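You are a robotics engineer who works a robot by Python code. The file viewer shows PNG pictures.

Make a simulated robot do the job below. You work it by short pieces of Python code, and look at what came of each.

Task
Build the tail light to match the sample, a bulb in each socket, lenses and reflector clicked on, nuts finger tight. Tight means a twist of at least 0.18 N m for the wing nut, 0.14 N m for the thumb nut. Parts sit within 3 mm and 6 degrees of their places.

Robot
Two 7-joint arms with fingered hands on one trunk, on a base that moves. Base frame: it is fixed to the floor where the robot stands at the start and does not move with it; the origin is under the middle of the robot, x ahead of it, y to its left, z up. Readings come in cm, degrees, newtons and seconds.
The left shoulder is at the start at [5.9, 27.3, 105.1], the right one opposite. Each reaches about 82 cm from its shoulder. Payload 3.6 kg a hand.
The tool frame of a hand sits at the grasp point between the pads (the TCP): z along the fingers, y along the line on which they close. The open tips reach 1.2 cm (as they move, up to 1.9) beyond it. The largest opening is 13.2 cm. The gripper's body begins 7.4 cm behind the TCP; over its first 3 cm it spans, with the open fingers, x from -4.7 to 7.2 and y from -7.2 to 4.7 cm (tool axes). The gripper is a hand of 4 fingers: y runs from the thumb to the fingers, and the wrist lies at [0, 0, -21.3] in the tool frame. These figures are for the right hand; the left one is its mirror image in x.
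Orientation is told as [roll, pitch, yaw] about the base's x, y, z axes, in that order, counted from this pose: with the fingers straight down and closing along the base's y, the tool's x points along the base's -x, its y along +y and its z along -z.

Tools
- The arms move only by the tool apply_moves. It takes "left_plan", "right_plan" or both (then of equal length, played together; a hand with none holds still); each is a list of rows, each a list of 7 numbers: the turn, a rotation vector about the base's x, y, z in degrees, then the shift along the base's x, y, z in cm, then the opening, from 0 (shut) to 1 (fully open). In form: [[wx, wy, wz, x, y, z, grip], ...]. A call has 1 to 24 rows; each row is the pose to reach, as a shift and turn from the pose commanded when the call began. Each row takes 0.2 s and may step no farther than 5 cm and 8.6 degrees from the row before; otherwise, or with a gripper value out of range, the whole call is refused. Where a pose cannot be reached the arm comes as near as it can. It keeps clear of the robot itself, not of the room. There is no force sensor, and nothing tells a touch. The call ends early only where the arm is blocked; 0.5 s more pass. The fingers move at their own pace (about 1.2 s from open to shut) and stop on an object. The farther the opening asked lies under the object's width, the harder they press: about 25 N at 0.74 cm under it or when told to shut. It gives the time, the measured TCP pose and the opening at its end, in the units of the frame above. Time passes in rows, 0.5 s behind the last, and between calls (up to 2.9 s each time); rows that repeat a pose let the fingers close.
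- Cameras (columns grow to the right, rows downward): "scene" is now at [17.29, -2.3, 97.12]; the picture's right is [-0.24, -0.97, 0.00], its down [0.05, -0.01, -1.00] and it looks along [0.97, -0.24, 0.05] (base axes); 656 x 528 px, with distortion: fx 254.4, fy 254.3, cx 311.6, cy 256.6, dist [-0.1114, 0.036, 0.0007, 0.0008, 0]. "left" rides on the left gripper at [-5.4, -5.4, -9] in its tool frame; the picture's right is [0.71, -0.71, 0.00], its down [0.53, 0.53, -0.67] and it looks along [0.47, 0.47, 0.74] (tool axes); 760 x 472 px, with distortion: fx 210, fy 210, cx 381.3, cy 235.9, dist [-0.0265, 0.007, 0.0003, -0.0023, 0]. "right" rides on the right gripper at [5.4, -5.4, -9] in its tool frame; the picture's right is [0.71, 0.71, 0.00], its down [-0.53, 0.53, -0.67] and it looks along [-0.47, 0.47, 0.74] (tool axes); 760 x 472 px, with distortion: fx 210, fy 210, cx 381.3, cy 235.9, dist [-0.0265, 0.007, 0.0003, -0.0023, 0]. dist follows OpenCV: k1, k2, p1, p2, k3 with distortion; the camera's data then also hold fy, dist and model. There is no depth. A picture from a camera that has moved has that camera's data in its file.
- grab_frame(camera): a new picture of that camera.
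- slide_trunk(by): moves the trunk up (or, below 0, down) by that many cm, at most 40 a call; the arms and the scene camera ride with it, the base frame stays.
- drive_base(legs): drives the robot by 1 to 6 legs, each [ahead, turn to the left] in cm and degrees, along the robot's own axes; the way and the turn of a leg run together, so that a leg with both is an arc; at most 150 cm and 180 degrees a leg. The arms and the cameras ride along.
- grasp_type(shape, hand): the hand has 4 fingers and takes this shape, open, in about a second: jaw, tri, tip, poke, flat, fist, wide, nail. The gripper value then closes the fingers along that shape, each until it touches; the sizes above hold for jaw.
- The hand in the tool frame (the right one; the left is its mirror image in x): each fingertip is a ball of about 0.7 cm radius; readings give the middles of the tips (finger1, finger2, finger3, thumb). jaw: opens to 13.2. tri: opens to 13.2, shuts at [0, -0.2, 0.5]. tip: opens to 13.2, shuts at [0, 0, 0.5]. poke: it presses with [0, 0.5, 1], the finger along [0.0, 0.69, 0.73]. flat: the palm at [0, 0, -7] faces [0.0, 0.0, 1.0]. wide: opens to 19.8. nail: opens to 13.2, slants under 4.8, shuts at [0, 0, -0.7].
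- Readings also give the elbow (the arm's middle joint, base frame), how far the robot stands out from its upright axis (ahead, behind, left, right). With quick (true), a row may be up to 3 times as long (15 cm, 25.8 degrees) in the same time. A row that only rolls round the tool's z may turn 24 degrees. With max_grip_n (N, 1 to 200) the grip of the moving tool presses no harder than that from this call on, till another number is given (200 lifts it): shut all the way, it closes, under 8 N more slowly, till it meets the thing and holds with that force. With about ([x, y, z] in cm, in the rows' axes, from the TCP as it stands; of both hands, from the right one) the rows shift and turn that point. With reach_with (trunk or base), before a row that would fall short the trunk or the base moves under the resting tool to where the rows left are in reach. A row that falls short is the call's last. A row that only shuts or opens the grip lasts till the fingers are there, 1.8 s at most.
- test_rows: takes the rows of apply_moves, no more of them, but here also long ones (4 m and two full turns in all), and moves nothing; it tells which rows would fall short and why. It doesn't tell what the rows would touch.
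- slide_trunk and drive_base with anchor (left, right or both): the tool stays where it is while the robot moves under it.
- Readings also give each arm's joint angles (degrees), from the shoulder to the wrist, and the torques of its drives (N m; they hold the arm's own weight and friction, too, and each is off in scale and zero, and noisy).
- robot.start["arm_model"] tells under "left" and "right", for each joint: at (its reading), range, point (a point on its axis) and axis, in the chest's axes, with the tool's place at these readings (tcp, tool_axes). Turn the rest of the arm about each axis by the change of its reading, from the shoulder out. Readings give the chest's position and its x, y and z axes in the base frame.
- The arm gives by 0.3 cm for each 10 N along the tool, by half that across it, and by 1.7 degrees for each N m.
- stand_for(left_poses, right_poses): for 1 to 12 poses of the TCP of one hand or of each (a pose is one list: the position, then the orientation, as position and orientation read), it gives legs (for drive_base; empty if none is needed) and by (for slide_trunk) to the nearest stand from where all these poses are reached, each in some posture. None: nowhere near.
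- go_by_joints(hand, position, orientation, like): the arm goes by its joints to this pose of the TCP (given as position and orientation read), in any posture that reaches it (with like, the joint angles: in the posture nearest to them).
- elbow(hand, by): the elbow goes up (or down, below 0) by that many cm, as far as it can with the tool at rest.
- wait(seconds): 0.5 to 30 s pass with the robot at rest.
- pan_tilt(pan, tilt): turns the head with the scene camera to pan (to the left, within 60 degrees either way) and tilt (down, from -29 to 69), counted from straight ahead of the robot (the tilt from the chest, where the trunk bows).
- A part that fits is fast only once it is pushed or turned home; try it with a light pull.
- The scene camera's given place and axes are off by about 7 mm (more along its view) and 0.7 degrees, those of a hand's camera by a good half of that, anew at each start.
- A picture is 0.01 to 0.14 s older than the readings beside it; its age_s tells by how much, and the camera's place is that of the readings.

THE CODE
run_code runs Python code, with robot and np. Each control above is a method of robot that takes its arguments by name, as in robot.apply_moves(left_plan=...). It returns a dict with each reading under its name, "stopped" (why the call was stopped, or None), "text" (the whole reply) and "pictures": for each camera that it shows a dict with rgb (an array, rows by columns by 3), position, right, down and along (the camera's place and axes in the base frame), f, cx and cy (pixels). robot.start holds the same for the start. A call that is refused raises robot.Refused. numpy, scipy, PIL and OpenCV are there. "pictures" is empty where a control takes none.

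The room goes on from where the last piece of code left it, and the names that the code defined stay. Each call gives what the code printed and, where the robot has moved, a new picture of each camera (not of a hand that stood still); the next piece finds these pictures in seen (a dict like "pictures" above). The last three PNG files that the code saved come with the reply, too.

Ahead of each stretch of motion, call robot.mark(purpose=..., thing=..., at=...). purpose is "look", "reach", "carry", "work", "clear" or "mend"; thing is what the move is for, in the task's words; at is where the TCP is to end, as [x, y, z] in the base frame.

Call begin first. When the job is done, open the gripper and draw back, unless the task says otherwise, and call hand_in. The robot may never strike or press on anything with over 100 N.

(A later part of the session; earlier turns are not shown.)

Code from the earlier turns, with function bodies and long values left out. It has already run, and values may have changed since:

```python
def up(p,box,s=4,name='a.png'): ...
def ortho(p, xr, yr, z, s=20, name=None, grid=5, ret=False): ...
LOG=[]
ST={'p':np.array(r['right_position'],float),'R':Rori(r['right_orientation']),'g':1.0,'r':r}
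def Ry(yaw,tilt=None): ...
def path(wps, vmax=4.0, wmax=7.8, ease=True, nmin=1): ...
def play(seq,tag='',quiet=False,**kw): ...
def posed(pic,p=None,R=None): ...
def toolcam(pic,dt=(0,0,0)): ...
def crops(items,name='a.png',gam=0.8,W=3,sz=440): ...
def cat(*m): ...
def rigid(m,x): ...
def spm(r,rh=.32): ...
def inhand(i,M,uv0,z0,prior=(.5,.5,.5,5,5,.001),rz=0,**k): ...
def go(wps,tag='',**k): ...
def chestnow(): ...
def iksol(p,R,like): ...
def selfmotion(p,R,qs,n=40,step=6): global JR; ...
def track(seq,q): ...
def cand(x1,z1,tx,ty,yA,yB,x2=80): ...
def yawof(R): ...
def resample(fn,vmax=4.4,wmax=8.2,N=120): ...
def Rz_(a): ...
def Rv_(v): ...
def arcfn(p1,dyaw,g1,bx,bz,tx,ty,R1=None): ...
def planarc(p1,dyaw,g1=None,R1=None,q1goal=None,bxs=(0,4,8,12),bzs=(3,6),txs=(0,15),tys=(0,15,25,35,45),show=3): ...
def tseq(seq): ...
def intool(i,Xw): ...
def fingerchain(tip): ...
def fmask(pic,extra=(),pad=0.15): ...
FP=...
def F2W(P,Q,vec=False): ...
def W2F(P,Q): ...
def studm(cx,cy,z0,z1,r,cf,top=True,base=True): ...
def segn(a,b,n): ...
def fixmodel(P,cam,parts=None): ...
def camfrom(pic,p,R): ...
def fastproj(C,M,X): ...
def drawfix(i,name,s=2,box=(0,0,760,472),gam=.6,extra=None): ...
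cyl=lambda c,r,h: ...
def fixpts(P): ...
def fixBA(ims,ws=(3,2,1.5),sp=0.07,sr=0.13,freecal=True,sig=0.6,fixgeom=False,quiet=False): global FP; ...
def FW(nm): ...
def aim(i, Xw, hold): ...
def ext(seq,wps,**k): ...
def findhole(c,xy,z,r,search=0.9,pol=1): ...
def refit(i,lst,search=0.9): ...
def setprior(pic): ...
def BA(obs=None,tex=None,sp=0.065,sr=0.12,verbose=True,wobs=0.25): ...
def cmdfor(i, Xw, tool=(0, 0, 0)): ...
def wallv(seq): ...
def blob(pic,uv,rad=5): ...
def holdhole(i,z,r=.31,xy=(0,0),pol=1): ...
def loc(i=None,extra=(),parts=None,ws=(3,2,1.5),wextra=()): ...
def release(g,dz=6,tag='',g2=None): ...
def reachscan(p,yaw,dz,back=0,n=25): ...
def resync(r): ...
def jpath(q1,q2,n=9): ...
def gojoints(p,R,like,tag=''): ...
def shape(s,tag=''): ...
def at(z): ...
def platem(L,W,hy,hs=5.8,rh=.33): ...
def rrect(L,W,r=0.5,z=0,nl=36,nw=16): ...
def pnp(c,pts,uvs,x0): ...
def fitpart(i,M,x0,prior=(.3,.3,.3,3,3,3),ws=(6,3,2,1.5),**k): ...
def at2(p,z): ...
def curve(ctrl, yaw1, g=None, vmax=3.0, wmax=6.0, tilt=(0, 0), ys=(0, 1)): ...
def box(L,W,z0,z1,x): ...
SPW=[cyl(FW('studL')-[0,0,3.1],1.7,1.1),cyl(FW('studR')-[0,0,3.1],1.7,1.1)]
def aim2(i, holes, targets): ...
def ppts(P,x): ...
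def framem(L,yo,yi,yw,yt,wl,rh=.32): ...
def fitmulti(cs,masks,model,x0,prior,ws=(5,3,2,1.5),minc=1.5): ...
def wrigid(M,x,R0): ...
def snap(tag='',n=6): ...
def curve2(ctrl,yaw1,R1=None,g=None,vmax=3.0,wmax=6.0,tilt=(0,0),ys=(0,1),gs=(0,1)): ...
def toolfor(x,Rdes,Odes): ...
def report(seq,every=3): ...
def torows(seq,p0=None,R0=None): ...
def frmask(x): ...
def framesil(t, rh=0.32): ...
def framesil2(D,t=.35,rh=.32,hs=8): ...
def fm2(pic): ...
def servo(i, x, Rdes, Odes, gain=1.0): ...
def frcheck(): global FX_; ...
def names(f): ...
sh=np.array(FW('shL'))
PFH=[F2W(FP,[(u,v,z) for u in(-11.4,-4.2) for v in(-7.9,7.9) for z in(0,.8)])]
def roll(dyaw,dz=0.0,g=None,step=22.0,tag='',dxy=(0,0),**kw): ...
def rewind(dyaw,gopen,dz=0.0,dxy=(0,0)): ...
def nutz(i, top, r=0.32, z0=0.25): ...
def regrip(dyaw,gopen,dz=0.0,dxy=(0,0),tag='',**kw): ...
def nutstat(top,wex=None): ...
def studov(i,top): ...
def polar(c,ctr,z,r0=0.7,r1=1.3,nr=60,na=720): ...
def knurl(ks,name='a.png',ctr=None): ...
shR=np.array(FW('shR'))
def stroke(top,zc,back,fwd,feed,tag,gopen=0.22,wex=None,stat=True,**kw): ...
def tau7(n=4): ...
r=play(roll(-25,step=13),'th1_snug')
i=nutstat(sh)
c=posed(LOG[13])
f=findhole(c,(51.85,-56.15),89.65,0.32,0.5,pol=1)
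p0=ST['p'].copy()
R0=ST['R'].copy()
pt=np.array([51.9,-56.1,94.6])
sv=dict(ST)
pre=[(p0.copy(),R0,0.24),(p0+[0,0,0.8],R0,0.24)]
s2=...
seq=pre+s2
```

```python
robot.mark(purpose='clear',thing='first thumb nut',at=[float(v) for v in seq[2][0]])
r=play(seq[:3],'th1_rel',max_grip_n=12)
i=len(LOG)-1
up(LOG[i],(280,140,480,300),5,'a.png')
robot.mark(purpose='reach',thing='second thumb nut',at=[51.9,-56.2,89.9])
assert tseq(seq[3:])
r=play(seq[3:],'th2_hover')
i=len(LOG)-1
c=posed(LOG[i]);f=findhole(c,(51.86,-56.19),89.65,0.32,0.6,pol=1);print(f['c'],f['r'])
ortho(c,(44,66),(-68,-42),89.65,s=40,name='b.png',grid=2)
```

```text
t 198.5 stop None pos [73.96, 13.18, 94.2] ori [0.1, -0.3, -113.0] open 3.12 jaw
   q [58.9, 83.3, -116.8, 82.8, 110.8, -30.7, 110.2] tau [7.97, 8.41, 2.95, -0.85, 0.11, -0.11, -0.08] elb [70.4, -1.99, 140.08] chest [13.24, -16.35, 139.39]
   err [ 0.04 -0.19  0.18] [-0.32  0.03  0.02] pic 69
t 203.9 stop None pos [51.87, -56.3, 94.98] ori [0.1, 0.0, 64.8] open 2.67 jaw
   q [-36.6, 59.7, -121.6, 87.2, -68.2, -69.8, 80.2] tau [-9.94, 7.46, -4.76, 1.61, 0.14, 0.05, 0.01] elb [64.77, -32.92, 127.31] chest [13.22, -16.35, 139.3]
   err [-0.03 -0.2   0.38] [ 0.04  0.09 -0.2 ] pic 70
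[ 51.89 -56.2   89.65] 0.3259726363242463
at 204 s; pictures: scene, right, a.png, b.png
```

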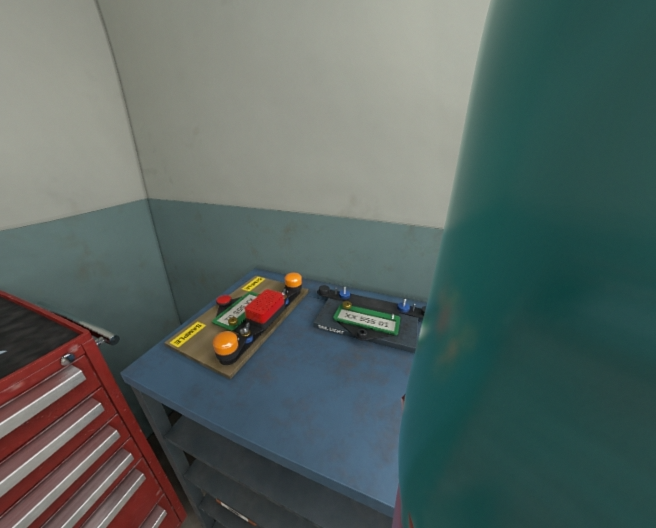

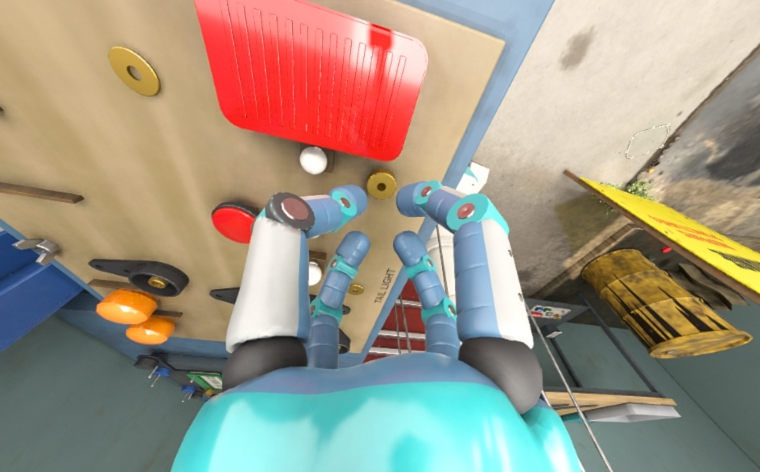

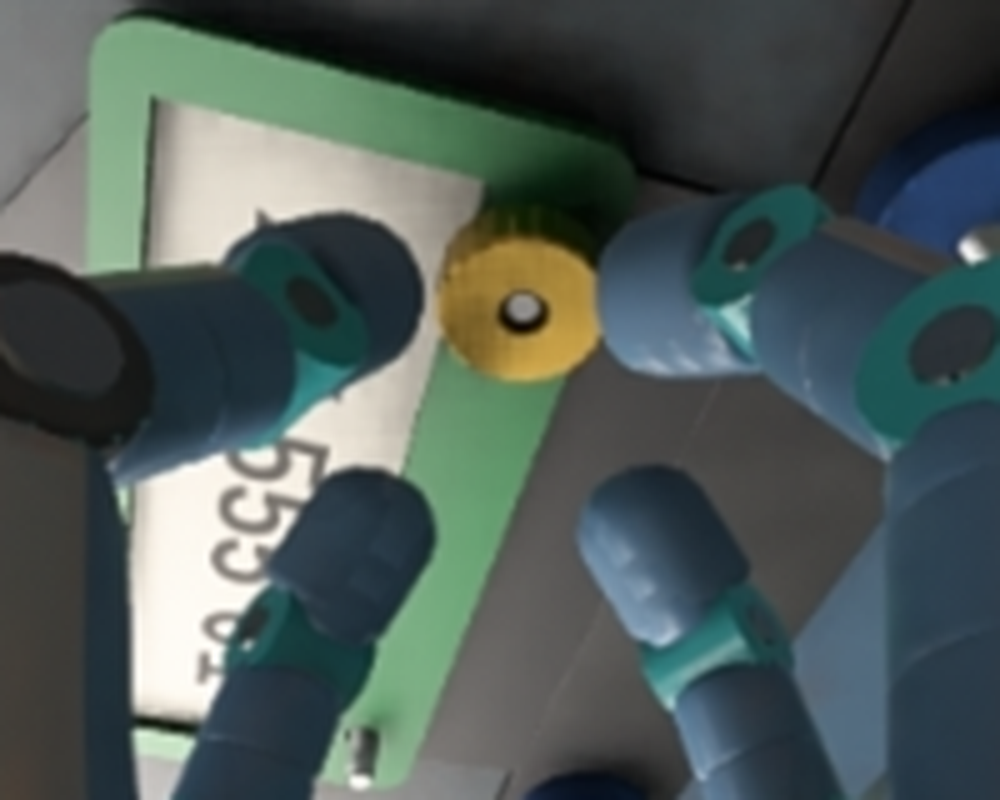

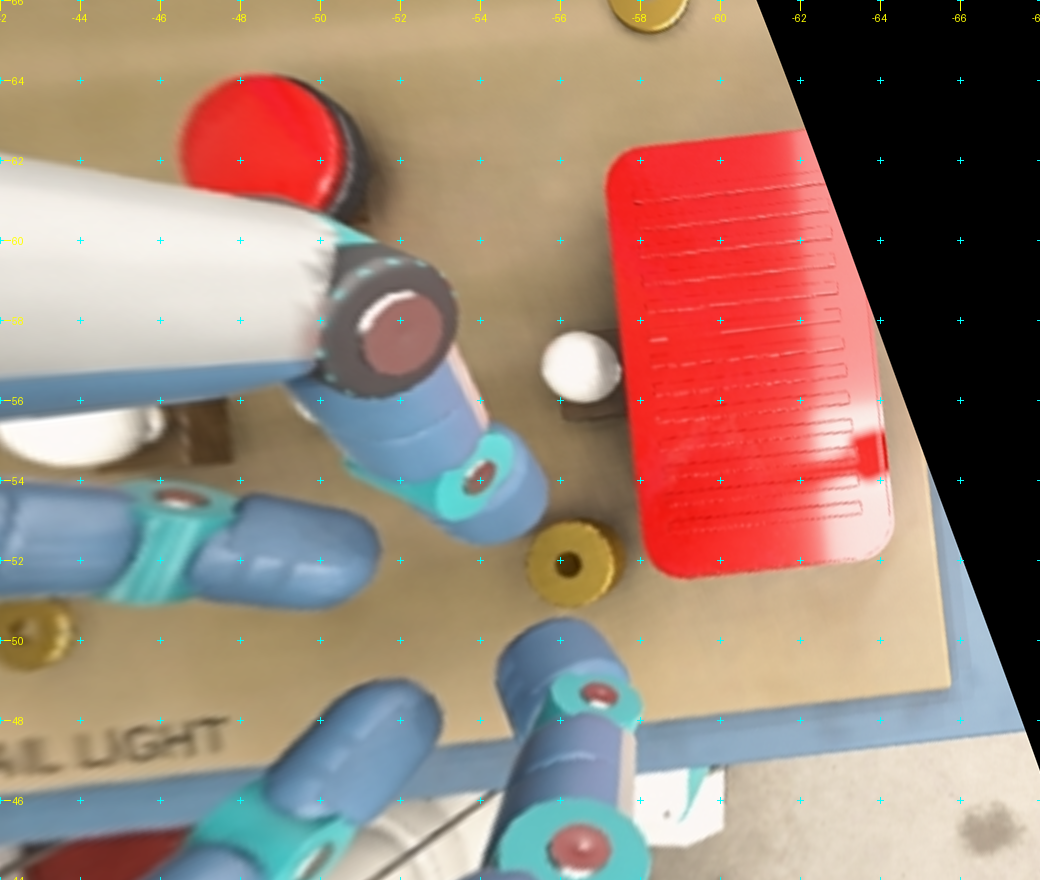

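```python
print(LOG[70]['ep'],LOG[70]['cp0'])
p=cmdfor(70,[51.89,-56.2,89.96]);print(p)
R=Ry(70)
seq=path([(np.r_[p[:2],93.0],R,0.19),(p,R,0.19)],vmax=1.6)
seq+= [(p.copy(),R.copy(),0.0)]
print(len(seq),tseq(seq))
r=play(seq,'th2_grip',max_grip_n=10)
print(r['right_fingertips'])
i=len(LOG)-1
for z in (0.1,0.2,0.3):
    f=findhole(toolcam(LOG[i]),(0,0),z,0.3,0.5,pol=1);print(z,f['c'],f['r'])
up(LOG[i],(280,130,480,300),5,'a.png')
```

```text
[ 51.89 -56.17  94.7 ] [ 51.9 -56.1  94.6]
[ 51.9  -56.13  89.86]
5 True
t 206.0 stop None pos [51.95, -56.3, 90.3] ori [0.2, 0.0, 69.9] open 1.76 jaw
   q [-35.1, 54.5, -119.6, 78.9, -66.0, -65.0, 78.0] tau [-10.07, 7.41, -4.6, 1.65, 0.06, -0.02, -0.02] elb [63.21, -33.48, 125.09] chest [13.23, -16.38, 139.3]
   err [ 0.05 -0.17  0.44] [ 0.07  0.19 -0.1 ] pic 71
[[1.54, 0.03, 0.41], [0.17, 1.51, 0.58], [-1.42, 0.01, 0.44], [0.01, -1.47, 0.57]]
0.1 [ 0.2  -0.09  0.1 ] 0.32356109087332
0.2 [ 0.14 -0.02  0.2 ] 0.32722836908491143
0.3 [0.08 0.04 0.3 ] 0.3308956720875501
at 206 s; pictures: scene, right, a.png
```

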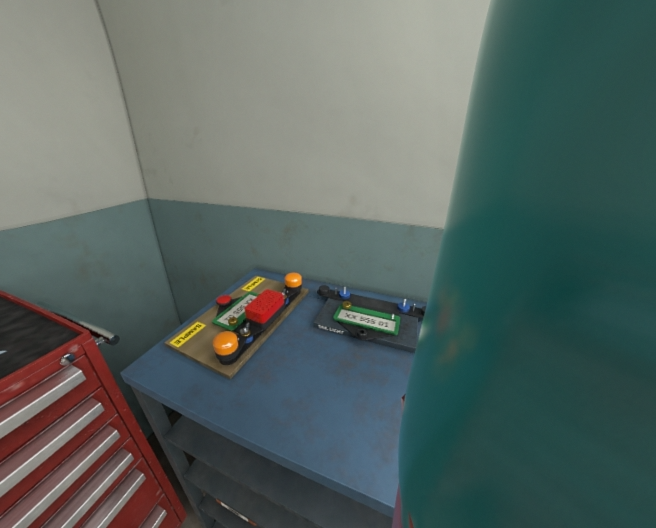

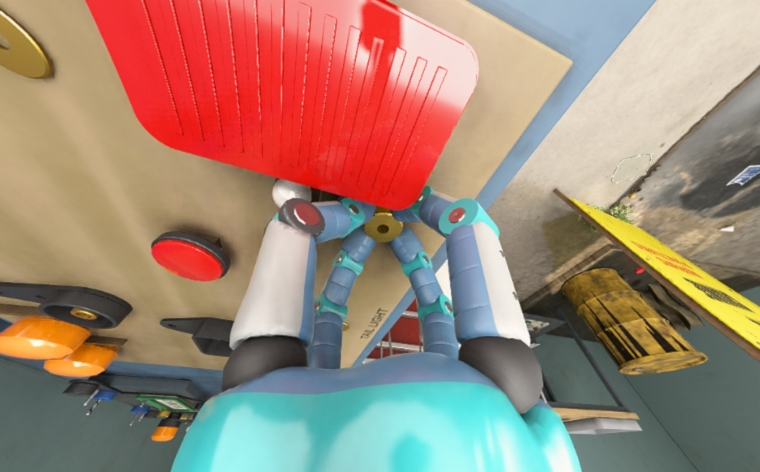

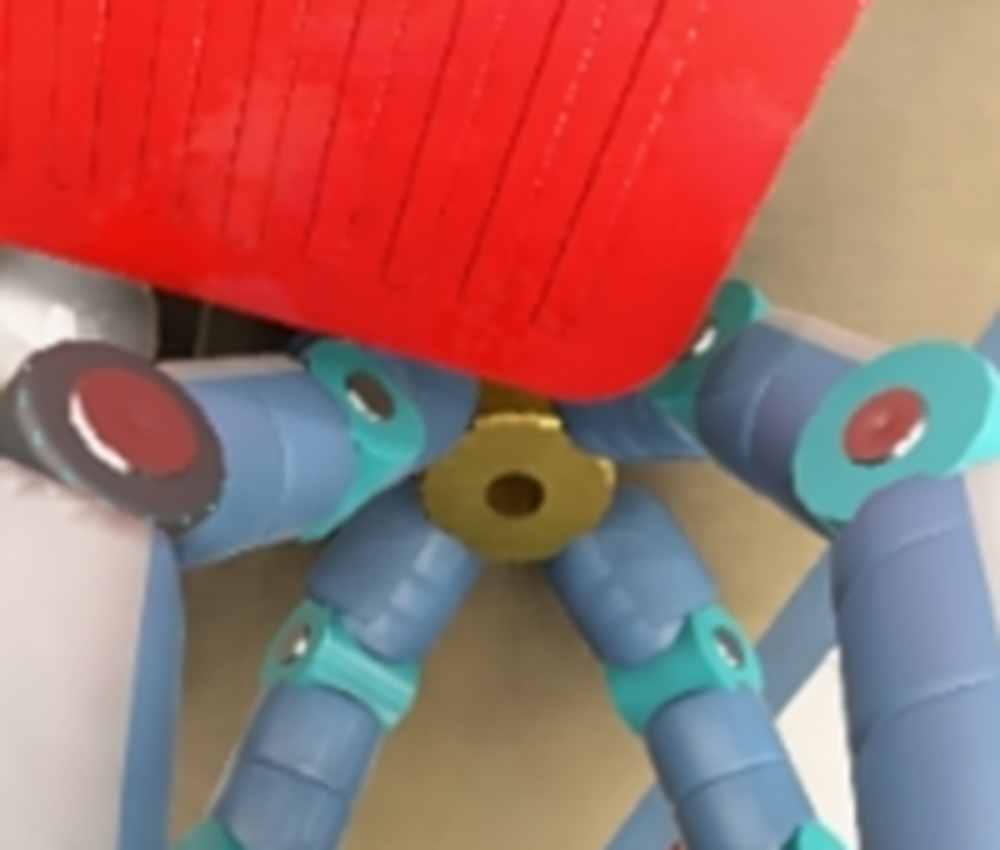

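```python
p0=ST['p'].copy();R0=ST['R'].copy()
p1=shR+np.array([0,0,1.52+1.5])
sv=dict(ST)
pre=[(p0+[0,0,0.7],R0,0.0),(p0+[-0.1,0.1,2.2],R0,0.0)]
best=None
for yw in (160,150,140):
    ST.update(p=pre[-1][0].copy())
    s2=curve2([p0+np.array([0,1,9]),np.array([63,-35,99]),np.array([65,-8,99]),p1+np.array([0,0,3]),p1],yw-70,R1=Ry(yw),g=0.0,vmax=4.0,wmax=7,ys=(0.12,0.95))
    ST.update(sv)
    seq=pre+s2;print(yw);report(seq,4)
```

```text
160
rows 21 test True maxstep [ 6.  7.  4.  9. 27.  7. 29.] wall [46.6 42.6] ikerr 0.01
[[ -35.   55. -120.   80.  -66.  -65.   77.    0.   63.  -33.  125.]
 [ -27.   73. -124.  104.  -67.  -66.   62.    0.   69.  -27.  131.]
 [  -3.   96. -127.  124.  -61.  -47.   36.    0.   73.  -18.  140.]
 [  21.  110. -119.  128.  -23.  -20.  -10.    0.   72.  -16.  148.]
 [  36.  107. -108.  114.   70.  -19. -112.    0.   72.  -14.  146.]
 [  40.   96. -105.   96.   99.  -23. -160.    0.   72.  -10.  142.]]
150
rows 21 test True maxstep [ 6.  7.  4.  9. 26.  7. 27.] wall [46.9 42.6] ikerr 0.01
[[ -35.   55. -120.   80.  -66.  -65.   77.    0.   63.  -33.  125.]
 [ -27.   73. -124.  104.  -67.  -66.   63.    0.   69.  -27.  131.]
 [  -4.   95. -126.  124.  -61.  -47.   40.    0.   73.  -19.  140.]
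 [  19.  110. -119.  129.  -26.  -20.   -1.    0.   72.  -16.  148.]
 [  34.  107. -107.  116.   65.  -18.  -99.    0.   72.  -14.  146.]
 [  39.   96. -104.   96.   98.  -24. -150.    0.   72.  -10.  142.]]
140
rows 20 test True maxstep [ 6.  7.  4.  9. 28.  7. 28.] wall [47.  42.6] ikerr 0.01
[[ -35.   55. -120.   80.  -66.  -65.   77.    0.   63.  -33.  125.]
 [ -26.   73. -124.  105.  -67.  -66.   63.    0.   70.  -27.  131.]
 [  -3.   97. -125.  125.  -60.  -45.   41.    0.   73.  -18.  141.]
 [  21.  111. -117.  128.  -17.  -18.   -5.    0.   72.  -16.  148.]
 [  36.  106. -106.  112.   75.  -20. -103.    0.   72.  -13.  146.]
 [  39.   96. -104.   96.   98.  -24. -140.    0.   72.  -10.  142.]]
at 206 s; pictures: scene
```

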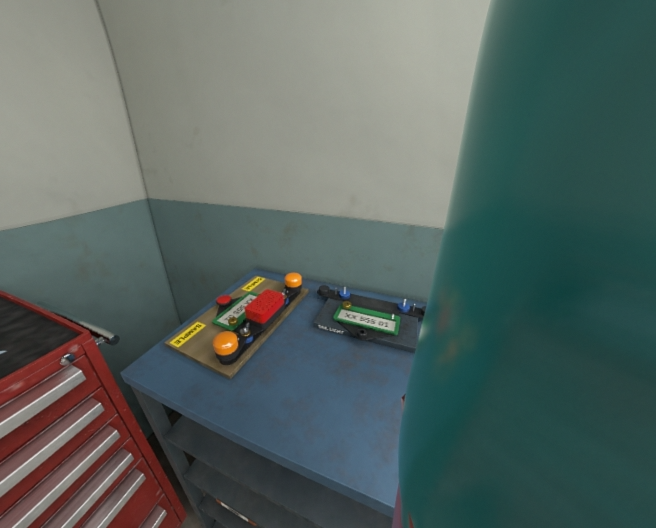

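```python
ST.update(p=pre[-1][0].copy())
s2=curve2([p0+np.array([0,1,9]),np.array([63,-35,99]),np.array([65,-8,99]),p1+np.array([0,0,3]),p1],88,R1=Ry(158),g=0.0,vmax=3.8,wmax=7,ys=(0.12,0.95))
ST.update(sv);seq=pre+s2
assert tseq(seq) and len(seq)<=24
robot.mark(purpose='carry',thing='second thumb nut',at=[float(v) for v in shR+np.array([0,0,0.9])])
r=play(seq,'th2_over')
i=len(LOG)-1
NUT1=[F2W(FP,[(-5.59+1.1*np.cos(t),5.82+1.1*np.sin(t),z) for t in np.arange(12)*np.pi/6 for z in (0.6,1.9)])]
WEX=SPW+PFH+NUT1
loc(i,wextra=WEX)
f=findhole(toolcam(LOG[i]),(0,0),0.3,0.32,0.5,pol=1);print(f['c'],f['r'])
print(intool(i,shR),r["right joints allow a turn about the tool's z of"])
crops([(LOG[i],(381,210),30,[studov(i,shR)])],'b.png',W=1,sz=600)
```

```text
t 211.6 stop None pos [75.33, 1.91, 94.54] ori [0.0, 0.0, 157.7] open 1.79 jaw
   q [25.0, 97.3, -86.9, 96.6, 95.0, -27.0, -156.5] tau [3.56, 12.09, 2.69, -0.52, -0.02, -0.05, 0.01] elb [72.81, -11.61, 141.47] chest [13.24, -16.3, 139.26]
   err [ 0.01 -0.16  0.2 ] [ 0.   0.  -0.3] pic 72
 pic 72 th2_over [-0.03 -0.05 -0.04 -0.12  0.   -0.01] sd [0.01 0.02 0.01] 117 mad 0.23
[0.1 0.  0.3] 0.3269888577041079
[-0.02 -0.1   2.96] [330.0, -10.0]
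at 212 s; pictures: scene, right, b.png
```

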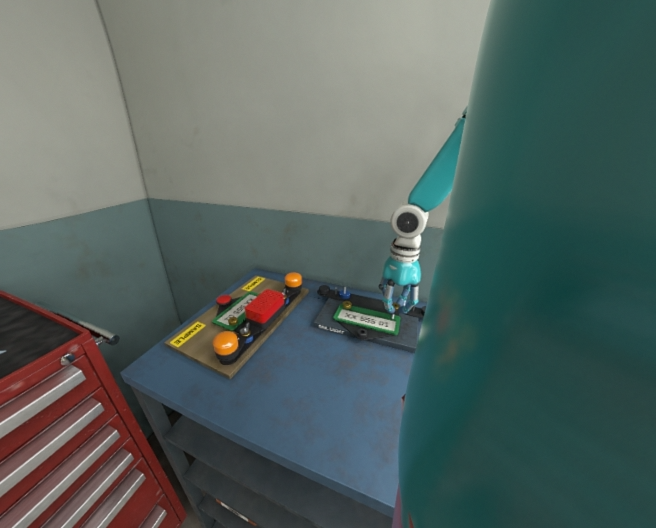

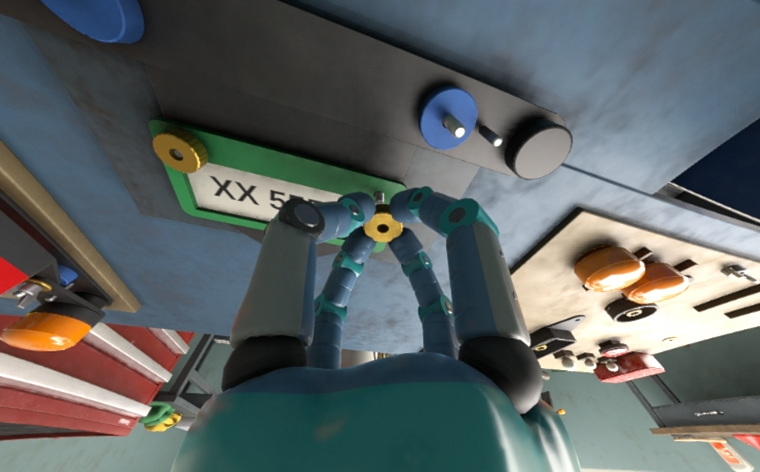

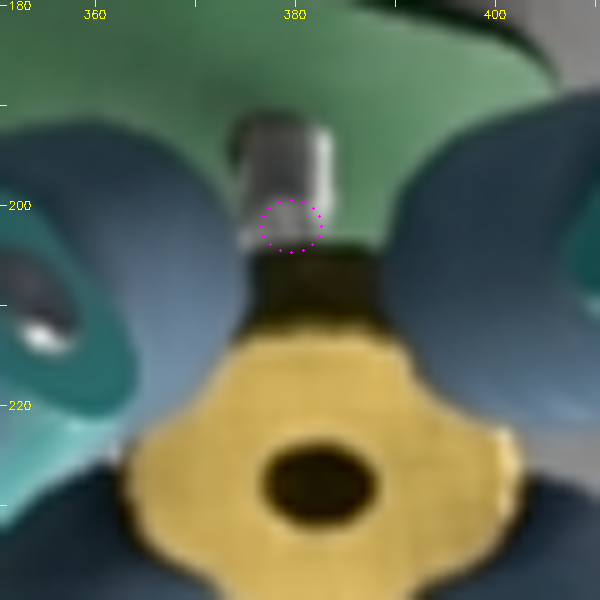

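```python
pc=cmdfor(72,shR,tool=(0.085,0.015,1.55));print(pc)
R=ST['R']
seq=[(np.r_[pc[:2],pc[2]+dz],R,0.0) for dz in (0.9,0.4,0.15,-0.1,-0.35,-0.55,-0.66)]
r=play(seq,'th2_on')
i=nutstat(shR,WEX)
crops([(LOG[k],(381,220),30,[studov(k,shR)]) for k in (72,i)],'b.png',W=2,sz=600)
```

```text
[75.26  2.21 92.94]
t 213.5 stop None pos [75.29, 2.09, 92.51] ori [0.0, 0.0, 157.7] open 1.84 jaw
   q [27.9, 94.3, -91.5, 93.7, 95.6, -25.2, -156.8] tau [3.87, 12.92, 2.51, -0.84, -0.1, 0.02, -0.01] elb [72.33, -10.69, 140.23] chest [13.19, -16.31, 139.0]
   err [ 0.03 -0.12  0.23] [ 0.   0.  -0.3] pic 73
 pic 73 th2_on [-0.03 -0.03  0.03 -0.03  0.04 -0.05] sd [0.01 0.02 0.01] 103 mad 0.19
  ep [75.27  2.17 92.32] cmd [75.26  2.21 92.28] stud in tool [0.09 0.08 0.99] yaw lag -0.2
nut top z 91.969 Z 2.279 side [-0.01  0.03] r 0.324
  tips [[1.56, 0.05, 0.46], [0.17, 1.51, 0.58], [-1.42, 0.01, 0.44], [0.02, -1.42, 0.43]] tau7 -0.01
at 214 s; pictures: scene, right, b.png
```

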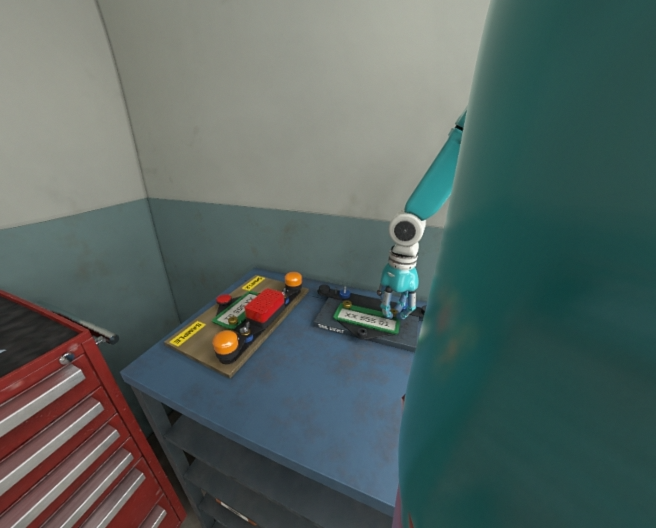

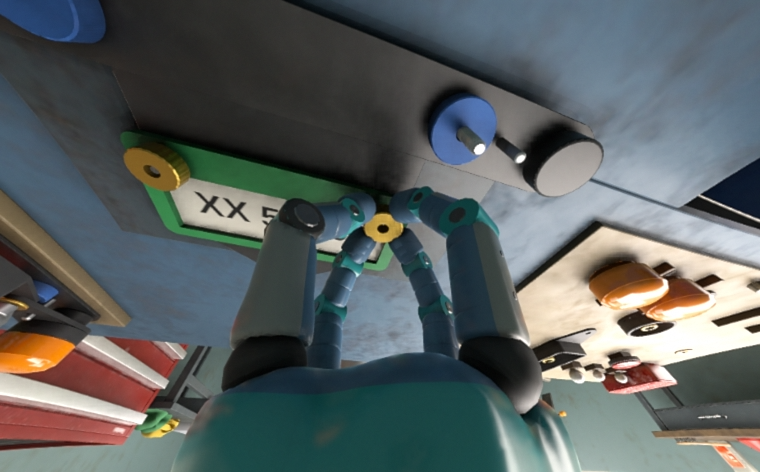

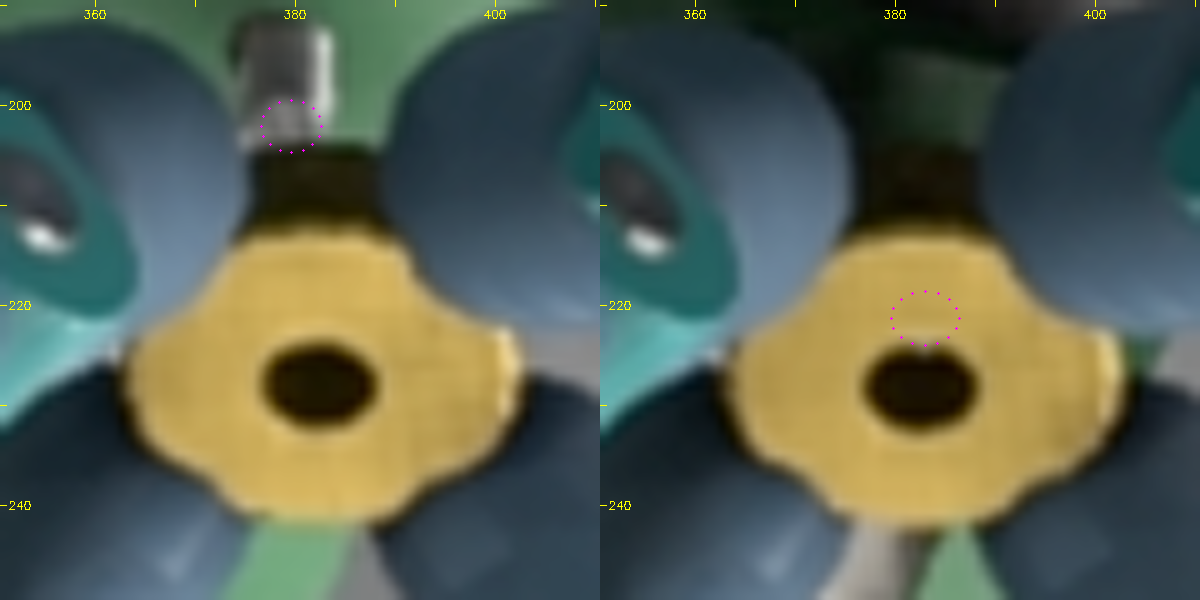

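```python
ax=cmdfor(73,shR,tool=(0.02,0.0,1.0));print(ax,ST['p'])
robot.mark(purpose='work',thing='second thumb nut',at=[float(ax[0]),float(ax[1]),91.85])
seq=roll(-335,dz=-0.17,step=23.5,dxy=ax[:2]-ST['p'][:2]);assert tseq(seq)
r=play(seq,'th2_s1',max_grip_n=12)
i=nutstat(shR,WEX);print(r["right joints allow a turn about the tool's z of"],r['right_joint angles'])
print(tseq(rewind(342,0.22,0.1)))
```

```text
[75.3   2.11 92.29] [75.26  2.21 92.28]
t 217.9 stop None pos [75.19, 1.96, 92.45] ori [0.0, -0.3, -176.9] open 1.74 jaw
   q [54.6, 91.2, -126.5, 92.8, 109.0, -15.8, 170.9] tau [4.18, 9.01, 1.26, -1.31, -0.08, -0.2, -0.05] elb [71.79, -6.66, 141.37] chest [13.17, -16.27, 138.96]
   err [-0.11 -0.15  0.34] [-0.02  0.3   0.1 ] pic 74
 pic 74 th2_s1 [ 0.02  0.01 -0.04  0.02  0.08 -0.02] sd [0.01 0.02 0.01] 85 mad 0.20
  ep [75.25  2.11 92.15] cmd [75.3   2.11 92.11] stud in tool [0.07 0.05 0.82] yaw lag 0.08
nut top z 91.796 Z 2.106 side [ 0.01 -0.01] r 0.319
  tips [[1.56, 0.05, 0.46], [0.17, 1.51, 0.58], [-1.42, 0.01, 0.44], [0.02, -1.42, 0.43]] tau7 -0.05
[20.0, -350.0] [54.6, 91.2, -126.5, 92.8, 109.0, -15.8, 170.9]
True
at 218 s; pictures: scene, right
```

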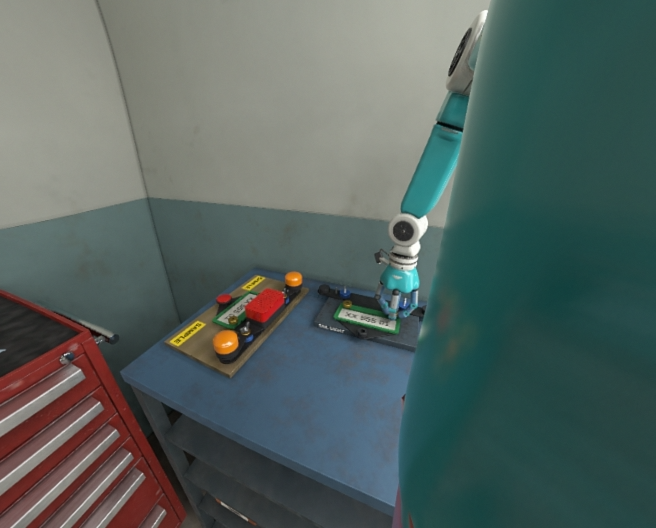

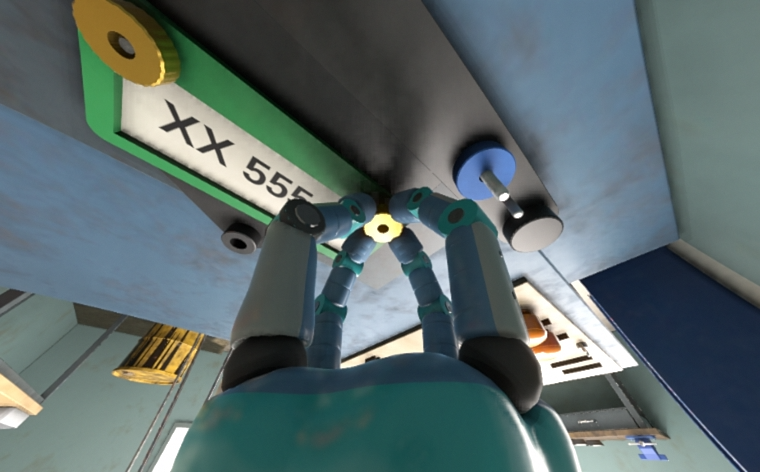

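```python
i1=stroke(shR,92.06,340,340,0.1,'th2_s2',wex=WEX,max_grip_n=15)
print(ST['r']["right joints allow a turn about the tool's z of"])
crops([(LOG[k],(381,228),24,[studov(k,shR)]) for k in range(73,len(LOG))][-6:],'b.png',gam=1.0)
```

```text
t 227.0 stop None pos [75.23, 1.97, 92.19] ori [-0.1, -0.1, -177.2] open 1.63 jaw
   q [54.5, 90.3, -127.3, 92.2, 109.6, -14.9, 170.8] tau [5.09, 7.88, 0.91, 0.08, 0.03, -0.19, 0.02] elb [71.65, -6.17, 140.98] chest [13.32, -16.21, 139.22]
   err [-0.07 -0.14  0.23] [ 0.09  0.1  -0.2 ] pic 75
 pic 75 th2_s2 [ 0.07 -0.   -0.02  0.14  0.13  0.07] sd [0.01 0.02 0.01] 87 mad 0.17
  ep [75.35  2.07 91.93] cmd [75.3   2.11 91.96] stud in tool [-0.03  0.    0.6 ] yaw lag -0.03
nut top z 91.714 Z 2.024 side [ 0. -0.] r 0.317
  tips [[1.35, -0.01, 0.52], [-0.02, 1.39, 0.49], [-1.51, 0.04, 0.5], [0.02, -1.42, 0.43]] tau7 0.02
[20.0, -350.0]
at 227 s; pictures: scene, b.png
```

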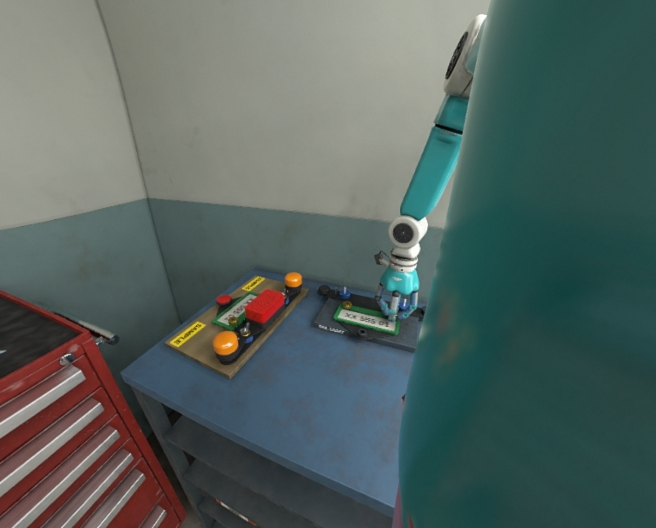

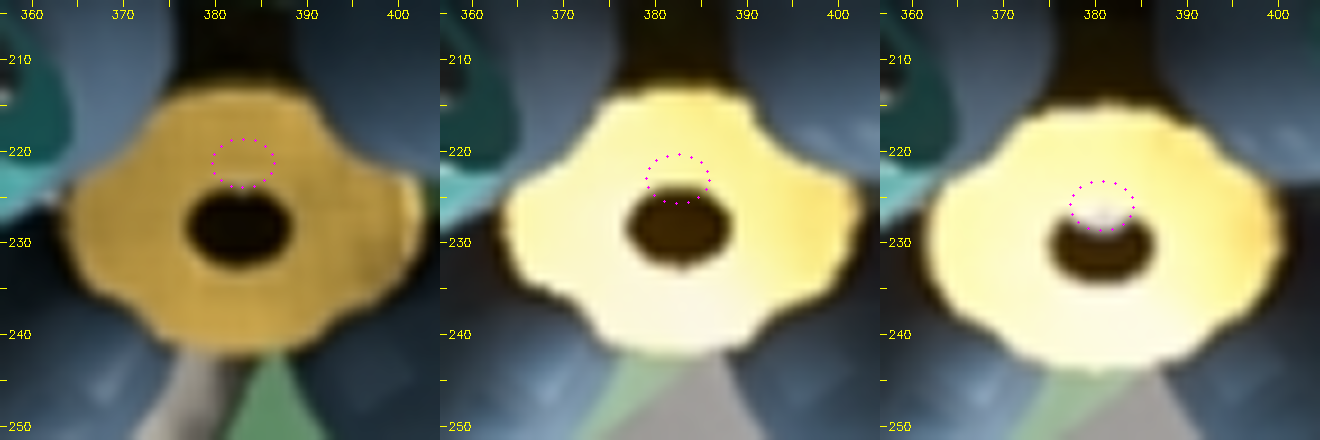

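```python
for k,zc in enumerate((92.04,91.95,91.87)):
    i=stroke(shR,zc,340,340,0.09,'th2_s%d'%(k+3),wex=WEX)
    if i is None or ST['r']['right_joint torques'][6]>0.09: break
crops([(LOG[k],(381,228),24,[studov(k,shR)]) for k in range(75,len(LOG))][-6:],'b.png',gam=1.0)
```

```text
t 236.9 stop None pos [75.26, 2.07, 92.32] ori [0.1, -0.1, -177.2] open 1.66 jaw
   q [52.4, 90.9, -124.2, 92.4, 107.1, -16.0, 172.7] tau [4.27, 9.14, 0.83, -0.35, 0.0, -0.37, 0.03] elb [72.01, -6.49, 141.14] chest [13.34, -16.17, 139.27]
   err [-0.04 -0.04  0.37] [-0.1   0.09 -0.2 ] pic 76
 pic 76 th2_s3 [-0.01 -0.06 -0.03  0.12  0.14  0.04] sd [0.01 0.02 0.01] 84 mad 0.16
  ep [75.27  2.08 91.97] cmd [75.3   2.11 91.95] stud in tool [0.05 0.02 0.65] yaw lag -0.06
nut top z 91.607 Z 1.917 side [-0.01  0.01] r 0.323
  tips [[1.51, -0.01, 0.58], [-0.01, 1.52, 0.5], [-1.41, -0.03, 0.49], [0.04, -1.53, 0.5]] tau7 0.03
t 245.9 stop None pos [75.2, 1.8, 92.02] ori [0.0, -0.2, -177.4] open 1.85 jaw
   q [53.3, 90.1, -126.1, 91.8, 109.6, -15.2, 171.0] tau [6.49, 9.09, 2.02, -2.04, -0.16, 0.36, 0.02] elb [71.37, -6.21, 140.98] chest [13.21, -16.36, 139.34]
   err [-0.1  -0.31  0.16] [-0.01  0.2  -0.4 ] pic 77
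 pic 77 th2_s4 [-0.03 -0.1   0.01  0.03  0.08  0.09] sd [0.01 0.02 0.01] 82 mad 0.15
  ep [75.21  1.9  91.83] cmd [75.3   2.11 91.86] stud in tool [ 0.11 -0.16  0.5 ] yaw lag -0.31
nut top z 91.519 Z 1.829 side [ 0.01 -0.01] r 0.325
  tips [[1.51, -0.01, 0.58], [0.03, 1.2, 0.41], [-1.37, 0.03, 0.49], [-0.04, -1.61, 0.43]] tau7 0.02
t 255.2 stop None pos [75.26, 1.91, 92.08] ori [0.1, 0.3, -176.7] open 1.74 jaw
   q [54.6, 90.4, -127.3, 92.7, 106.4, -15.1, 173.7] tau [4.8, 8.3, 0.74, 0.67, 0.17, -0.31, 0.12] elb [71.85, -6.32, 140.98] chest [13.3, -16.23, 139.09]
   err [-0.04 -0.2   0.3 ] [-0.08 -0.31  0.3 ] pic 78
 pic 78 th2_s5 [ 0.   -0.07 -0.   -0.    0.09 -0.02] sd [0.01 0.02 0.01] 85 mad 0.20
  ep [75.32  1.97 91.83] cmd [75.3   2.11 91.78] stud in tool [ 0.01 -0.09  0.5 ] yaw lag 0.28
nut top z 91.43 Z 1.74 side [-0.01  0.01] r 0.326
  tips [[1.37, 0.0, 0.5], [-0.09, 1.27, 0.57], [-1.41, -0.05, 0.41], [-0.04, -1.61, 0.43]] tau7 0.12
at 255 s; pictures: scene, b.png
```

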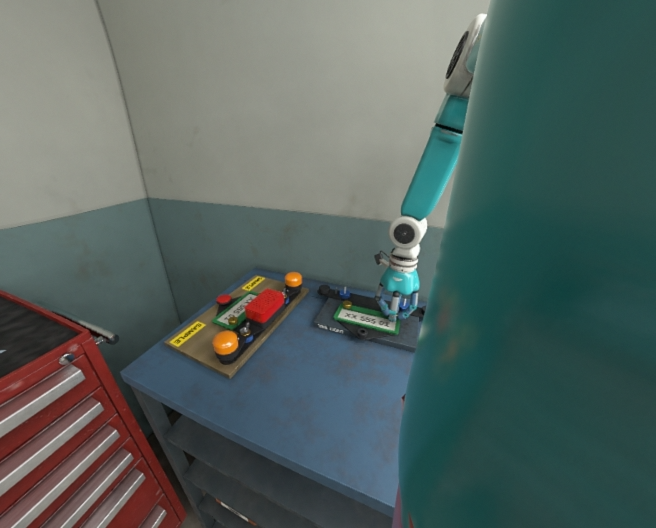

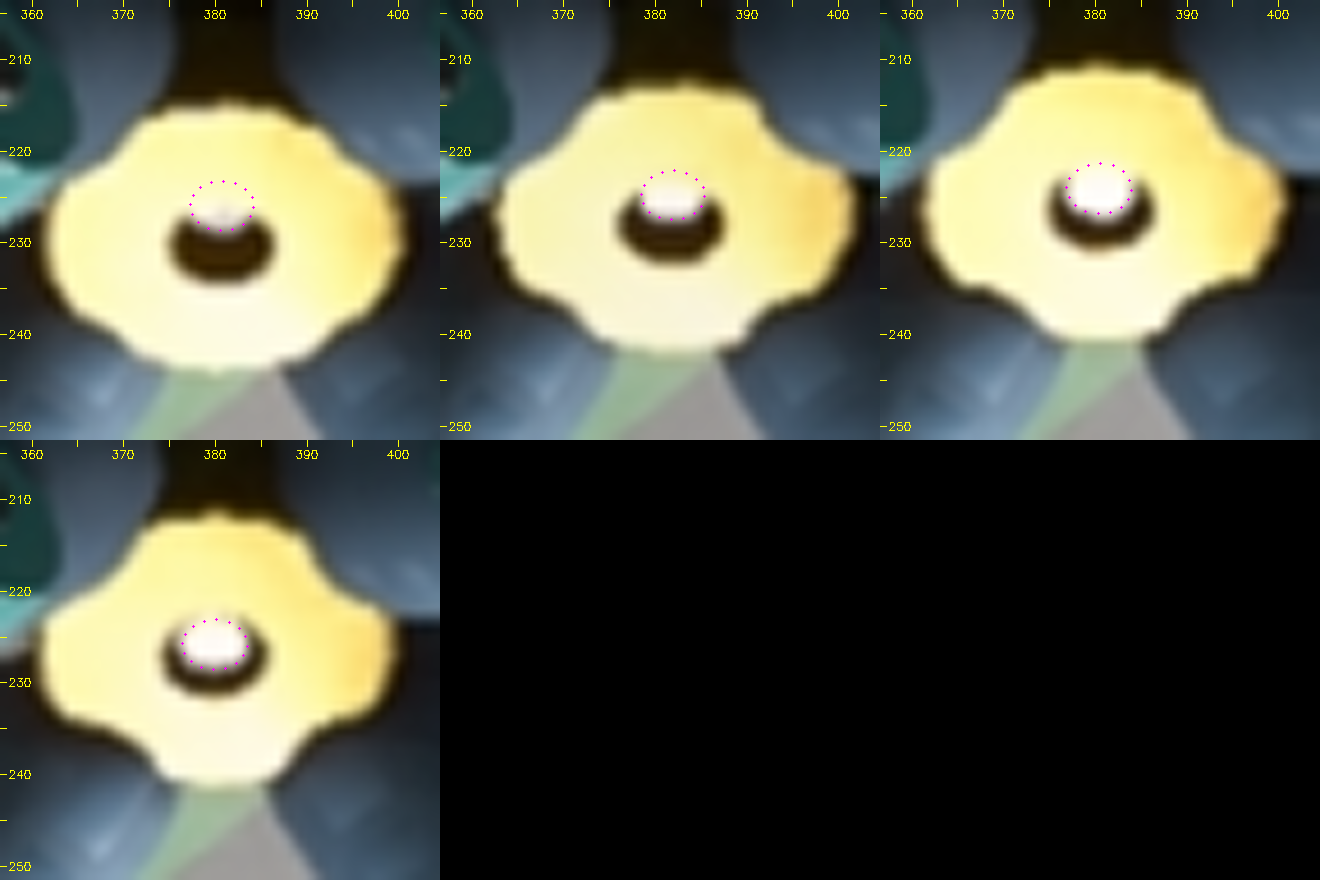

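```python
r=regrip(112,0.22,dz=0.05,tag='',quiet=True,max_grip_n=22)
print(r['right_opening'],r['right_joint torques'][6])
r=play(roll(-25,step=13),'th2_snug')
i=nutstat(shR,WEX)
tau7(3)
crops([(LOG[k],(381,228),24,[studov(k,shR)]) for k in (78,i)],'b.png',gam=1.0,W=2)
```

```text
1.5 0.07
t 260.2 stop None pos [75.2, 1.89, 92.16] ori [-0.3, -0.3, -89.5] open 1.55 jaw
   q [43.4, 92.0, -112.4, 92.1, 102.8, -19.4, 86.9] tau [5.78, 11.33, 2.97, -2.51, 0.14, 0.49, 0.25] elb [72.06, -8.01, 140.56] chest [13.16, -16.38, 139.36]
   err [-0.1  -0.22  0.33] [-0.3  0.3  0.5] pic 79
 pic 79 th2_snug [ 0.02 -0.08 -0.01 -0.04 -0.02  0.12] sd [0.01 0.01 0.01] 79 mad 0.18
  ep [75.27  1.91 91.85] cmd [75.3   2.11 91.83] stud in tool [0.16 0.06 0.53] yaw lag 0.62
nut top z 91.487 Z 1.797 side [0.02 0.02] r 0.329
  tips [[1.6, -0.02, 0.46], [-0.05, 1.46, 0.41], [-1.31, 0.03, 0.38], [0.01, -1.32, 0.47]] tau7 0.25
tau7 [0.23, 0.27, 0.25] 0.25 [-0.3, -0.3, -89.5]
at 262 s; pictures: scene, right, b.png
```

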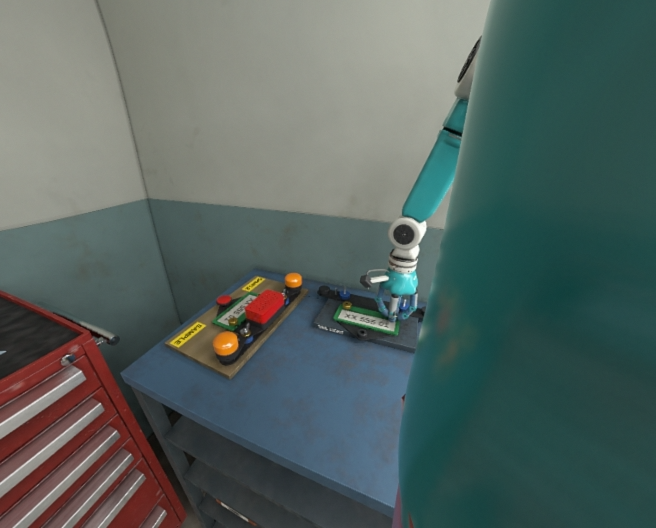

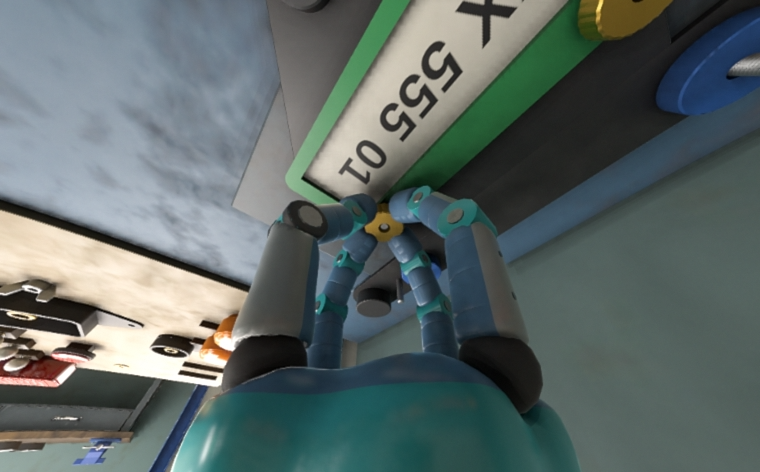

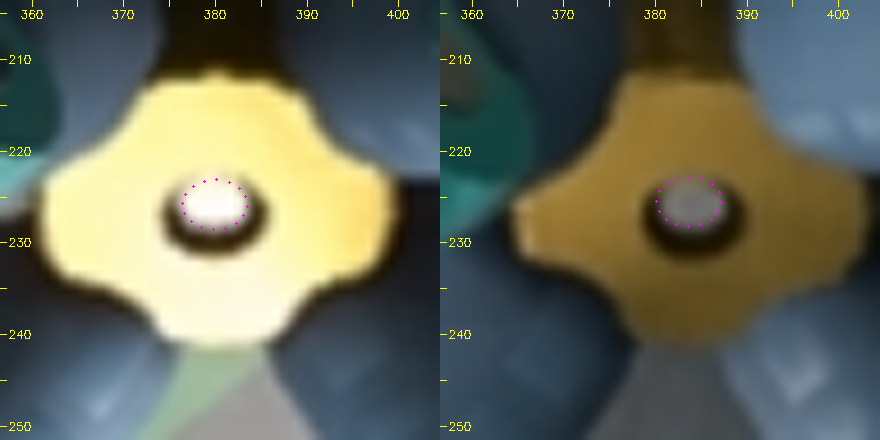

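```python
p0=ST['p'].copy();R0=ST['R'].copy();pt=np.array([58.18,-34.7,94.6])
y0=yawof(R0);print(y0)
sv=dict(ST)
pre=[(p0.copy(),R0,0.24),(p0+[0,0,0.8],R0,0.24),(p0+[-0.1,-0.2,2.2],R0,0.25)]
ST.update(p=pre[-1][0].copy(),g=0.25)
s2=curve2([p0+np.array([-1,-2,7]),np.array([64,-12,99]),np.array([60,-30,99]),pt+np.array([0,0,3]),pt],51-y0,R1=Ry(51),g=0.76,vmax=4.2,wmax=7.8,ys=(0.0,0.95),gs=(0.2,0.9))
ST.update(sv)
seq=pre+s2
report(seq,3)
seqd=ext(seq,[(np.array([58.18,-34.7,90.1]),Ry(51),0.76)]);print(tseq(seqd))
```

```text
-90.00000000000003
rows 23 test True maxstep [ 4.  4.  3.  5. 20.  5. 10.] wall [33.7 42.6] ikerr 0.01
[[  43.   91. -112.   91.  103.  -19.   88.    0.   72.   -8.  140.]
 [  46.   96. -113.   97.   99.  -21.   87.    0.   72.   -9.  143.]
 [  46.  104. -115.  109.   80.  -20.   80.    0.   72.  -12.  146.]
 [  40.  110. -119.  123.   41.  -17.   92.    0.   72.  -15.  148.]
 [  31.  110. -128.  130.  -16.  -21.  118.    0.   72.  -16.  148.]
 [  19.  102. -135.  131.  -46.  -36.  121.    0.   72.  -16.  144.]
 [  11.   92. -139.  126.  -55.  -49.  107.    0.   73.  -16.  138.]
 [   9.   84. -142.  122.  -56.  -56.   88.    0.   72.  -16.  134.]
 [   8.   82. -142.  120.  -55.  -57.   86.    0.   72.  -16.  133.]]
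True
at 262 s; pictures: scene
```

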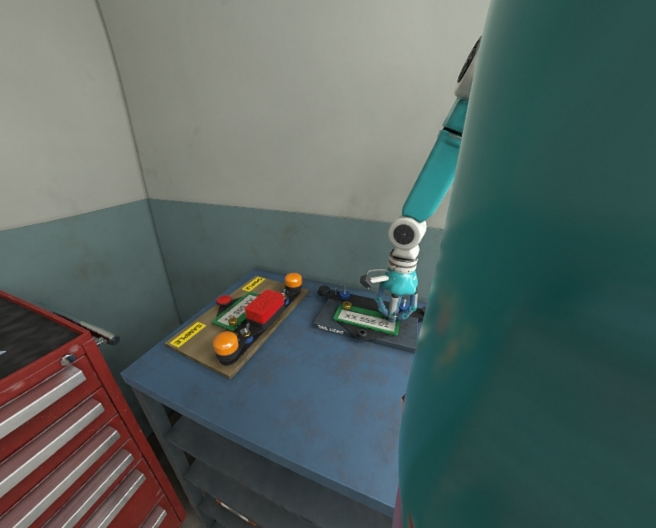

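```python
robot.mark(purpose='clear',thing='second thumb nut',at=[float(v) for v in seq[2][0]])
r=play(seq[:3],'th2_rel',max_grip_n=10)
robot.mark(purpose='reach',thing='lamp housing',at=[58.2,-34.7,90.1])
r=play(seq[3:],'lamp_hover')
i=len(LOG)-1
c=posed(LOG[i])
ortho(c,(46,70),(-46,-22),90.45,s=40,name='b.png',grid=2)
up(LOG[i],(130,60,630,330),3,'a.png')
```

```text
t 263.5 stop None pos [75.11, 1.74, 94.33] ori [-0.2, -0.1, -89.9] open 3.37 jaw
   q [45.5, 96.1, -112.4, 96.3, 100.1, -21.4, 89.1] tau [4.54, 10.2, 2.23, -0.39, -0.04, -0.12, -0.01] elb [72.32, -9.25, 142.42] chest [13.19, -16.38, 139.36]
   err [-0.09 -0.17  0.3 ] [-0.1  0.2  0.1] pic 80
t 268.0 stop None pos [58.17, -34.8, 94.65] ori [0.1, 0.1, 50.9] open 9.79 jaw
   q [-6.8, 88.3, -122.8, 121.5, -56.1, -49.8, 80.3] tau [-3.19, 11.11, -3.37, 2.25, 0.12, 0.0, -0.09] elb [72.56, -19.28, 136.25] chest [13.11, -16.32, 139.06]
   err [-0.01 -0.1   0.05] [-0.01  0.14 -0.1 ] pic 81
at 268 s; pictures: scene, right, b.png, a.png
```

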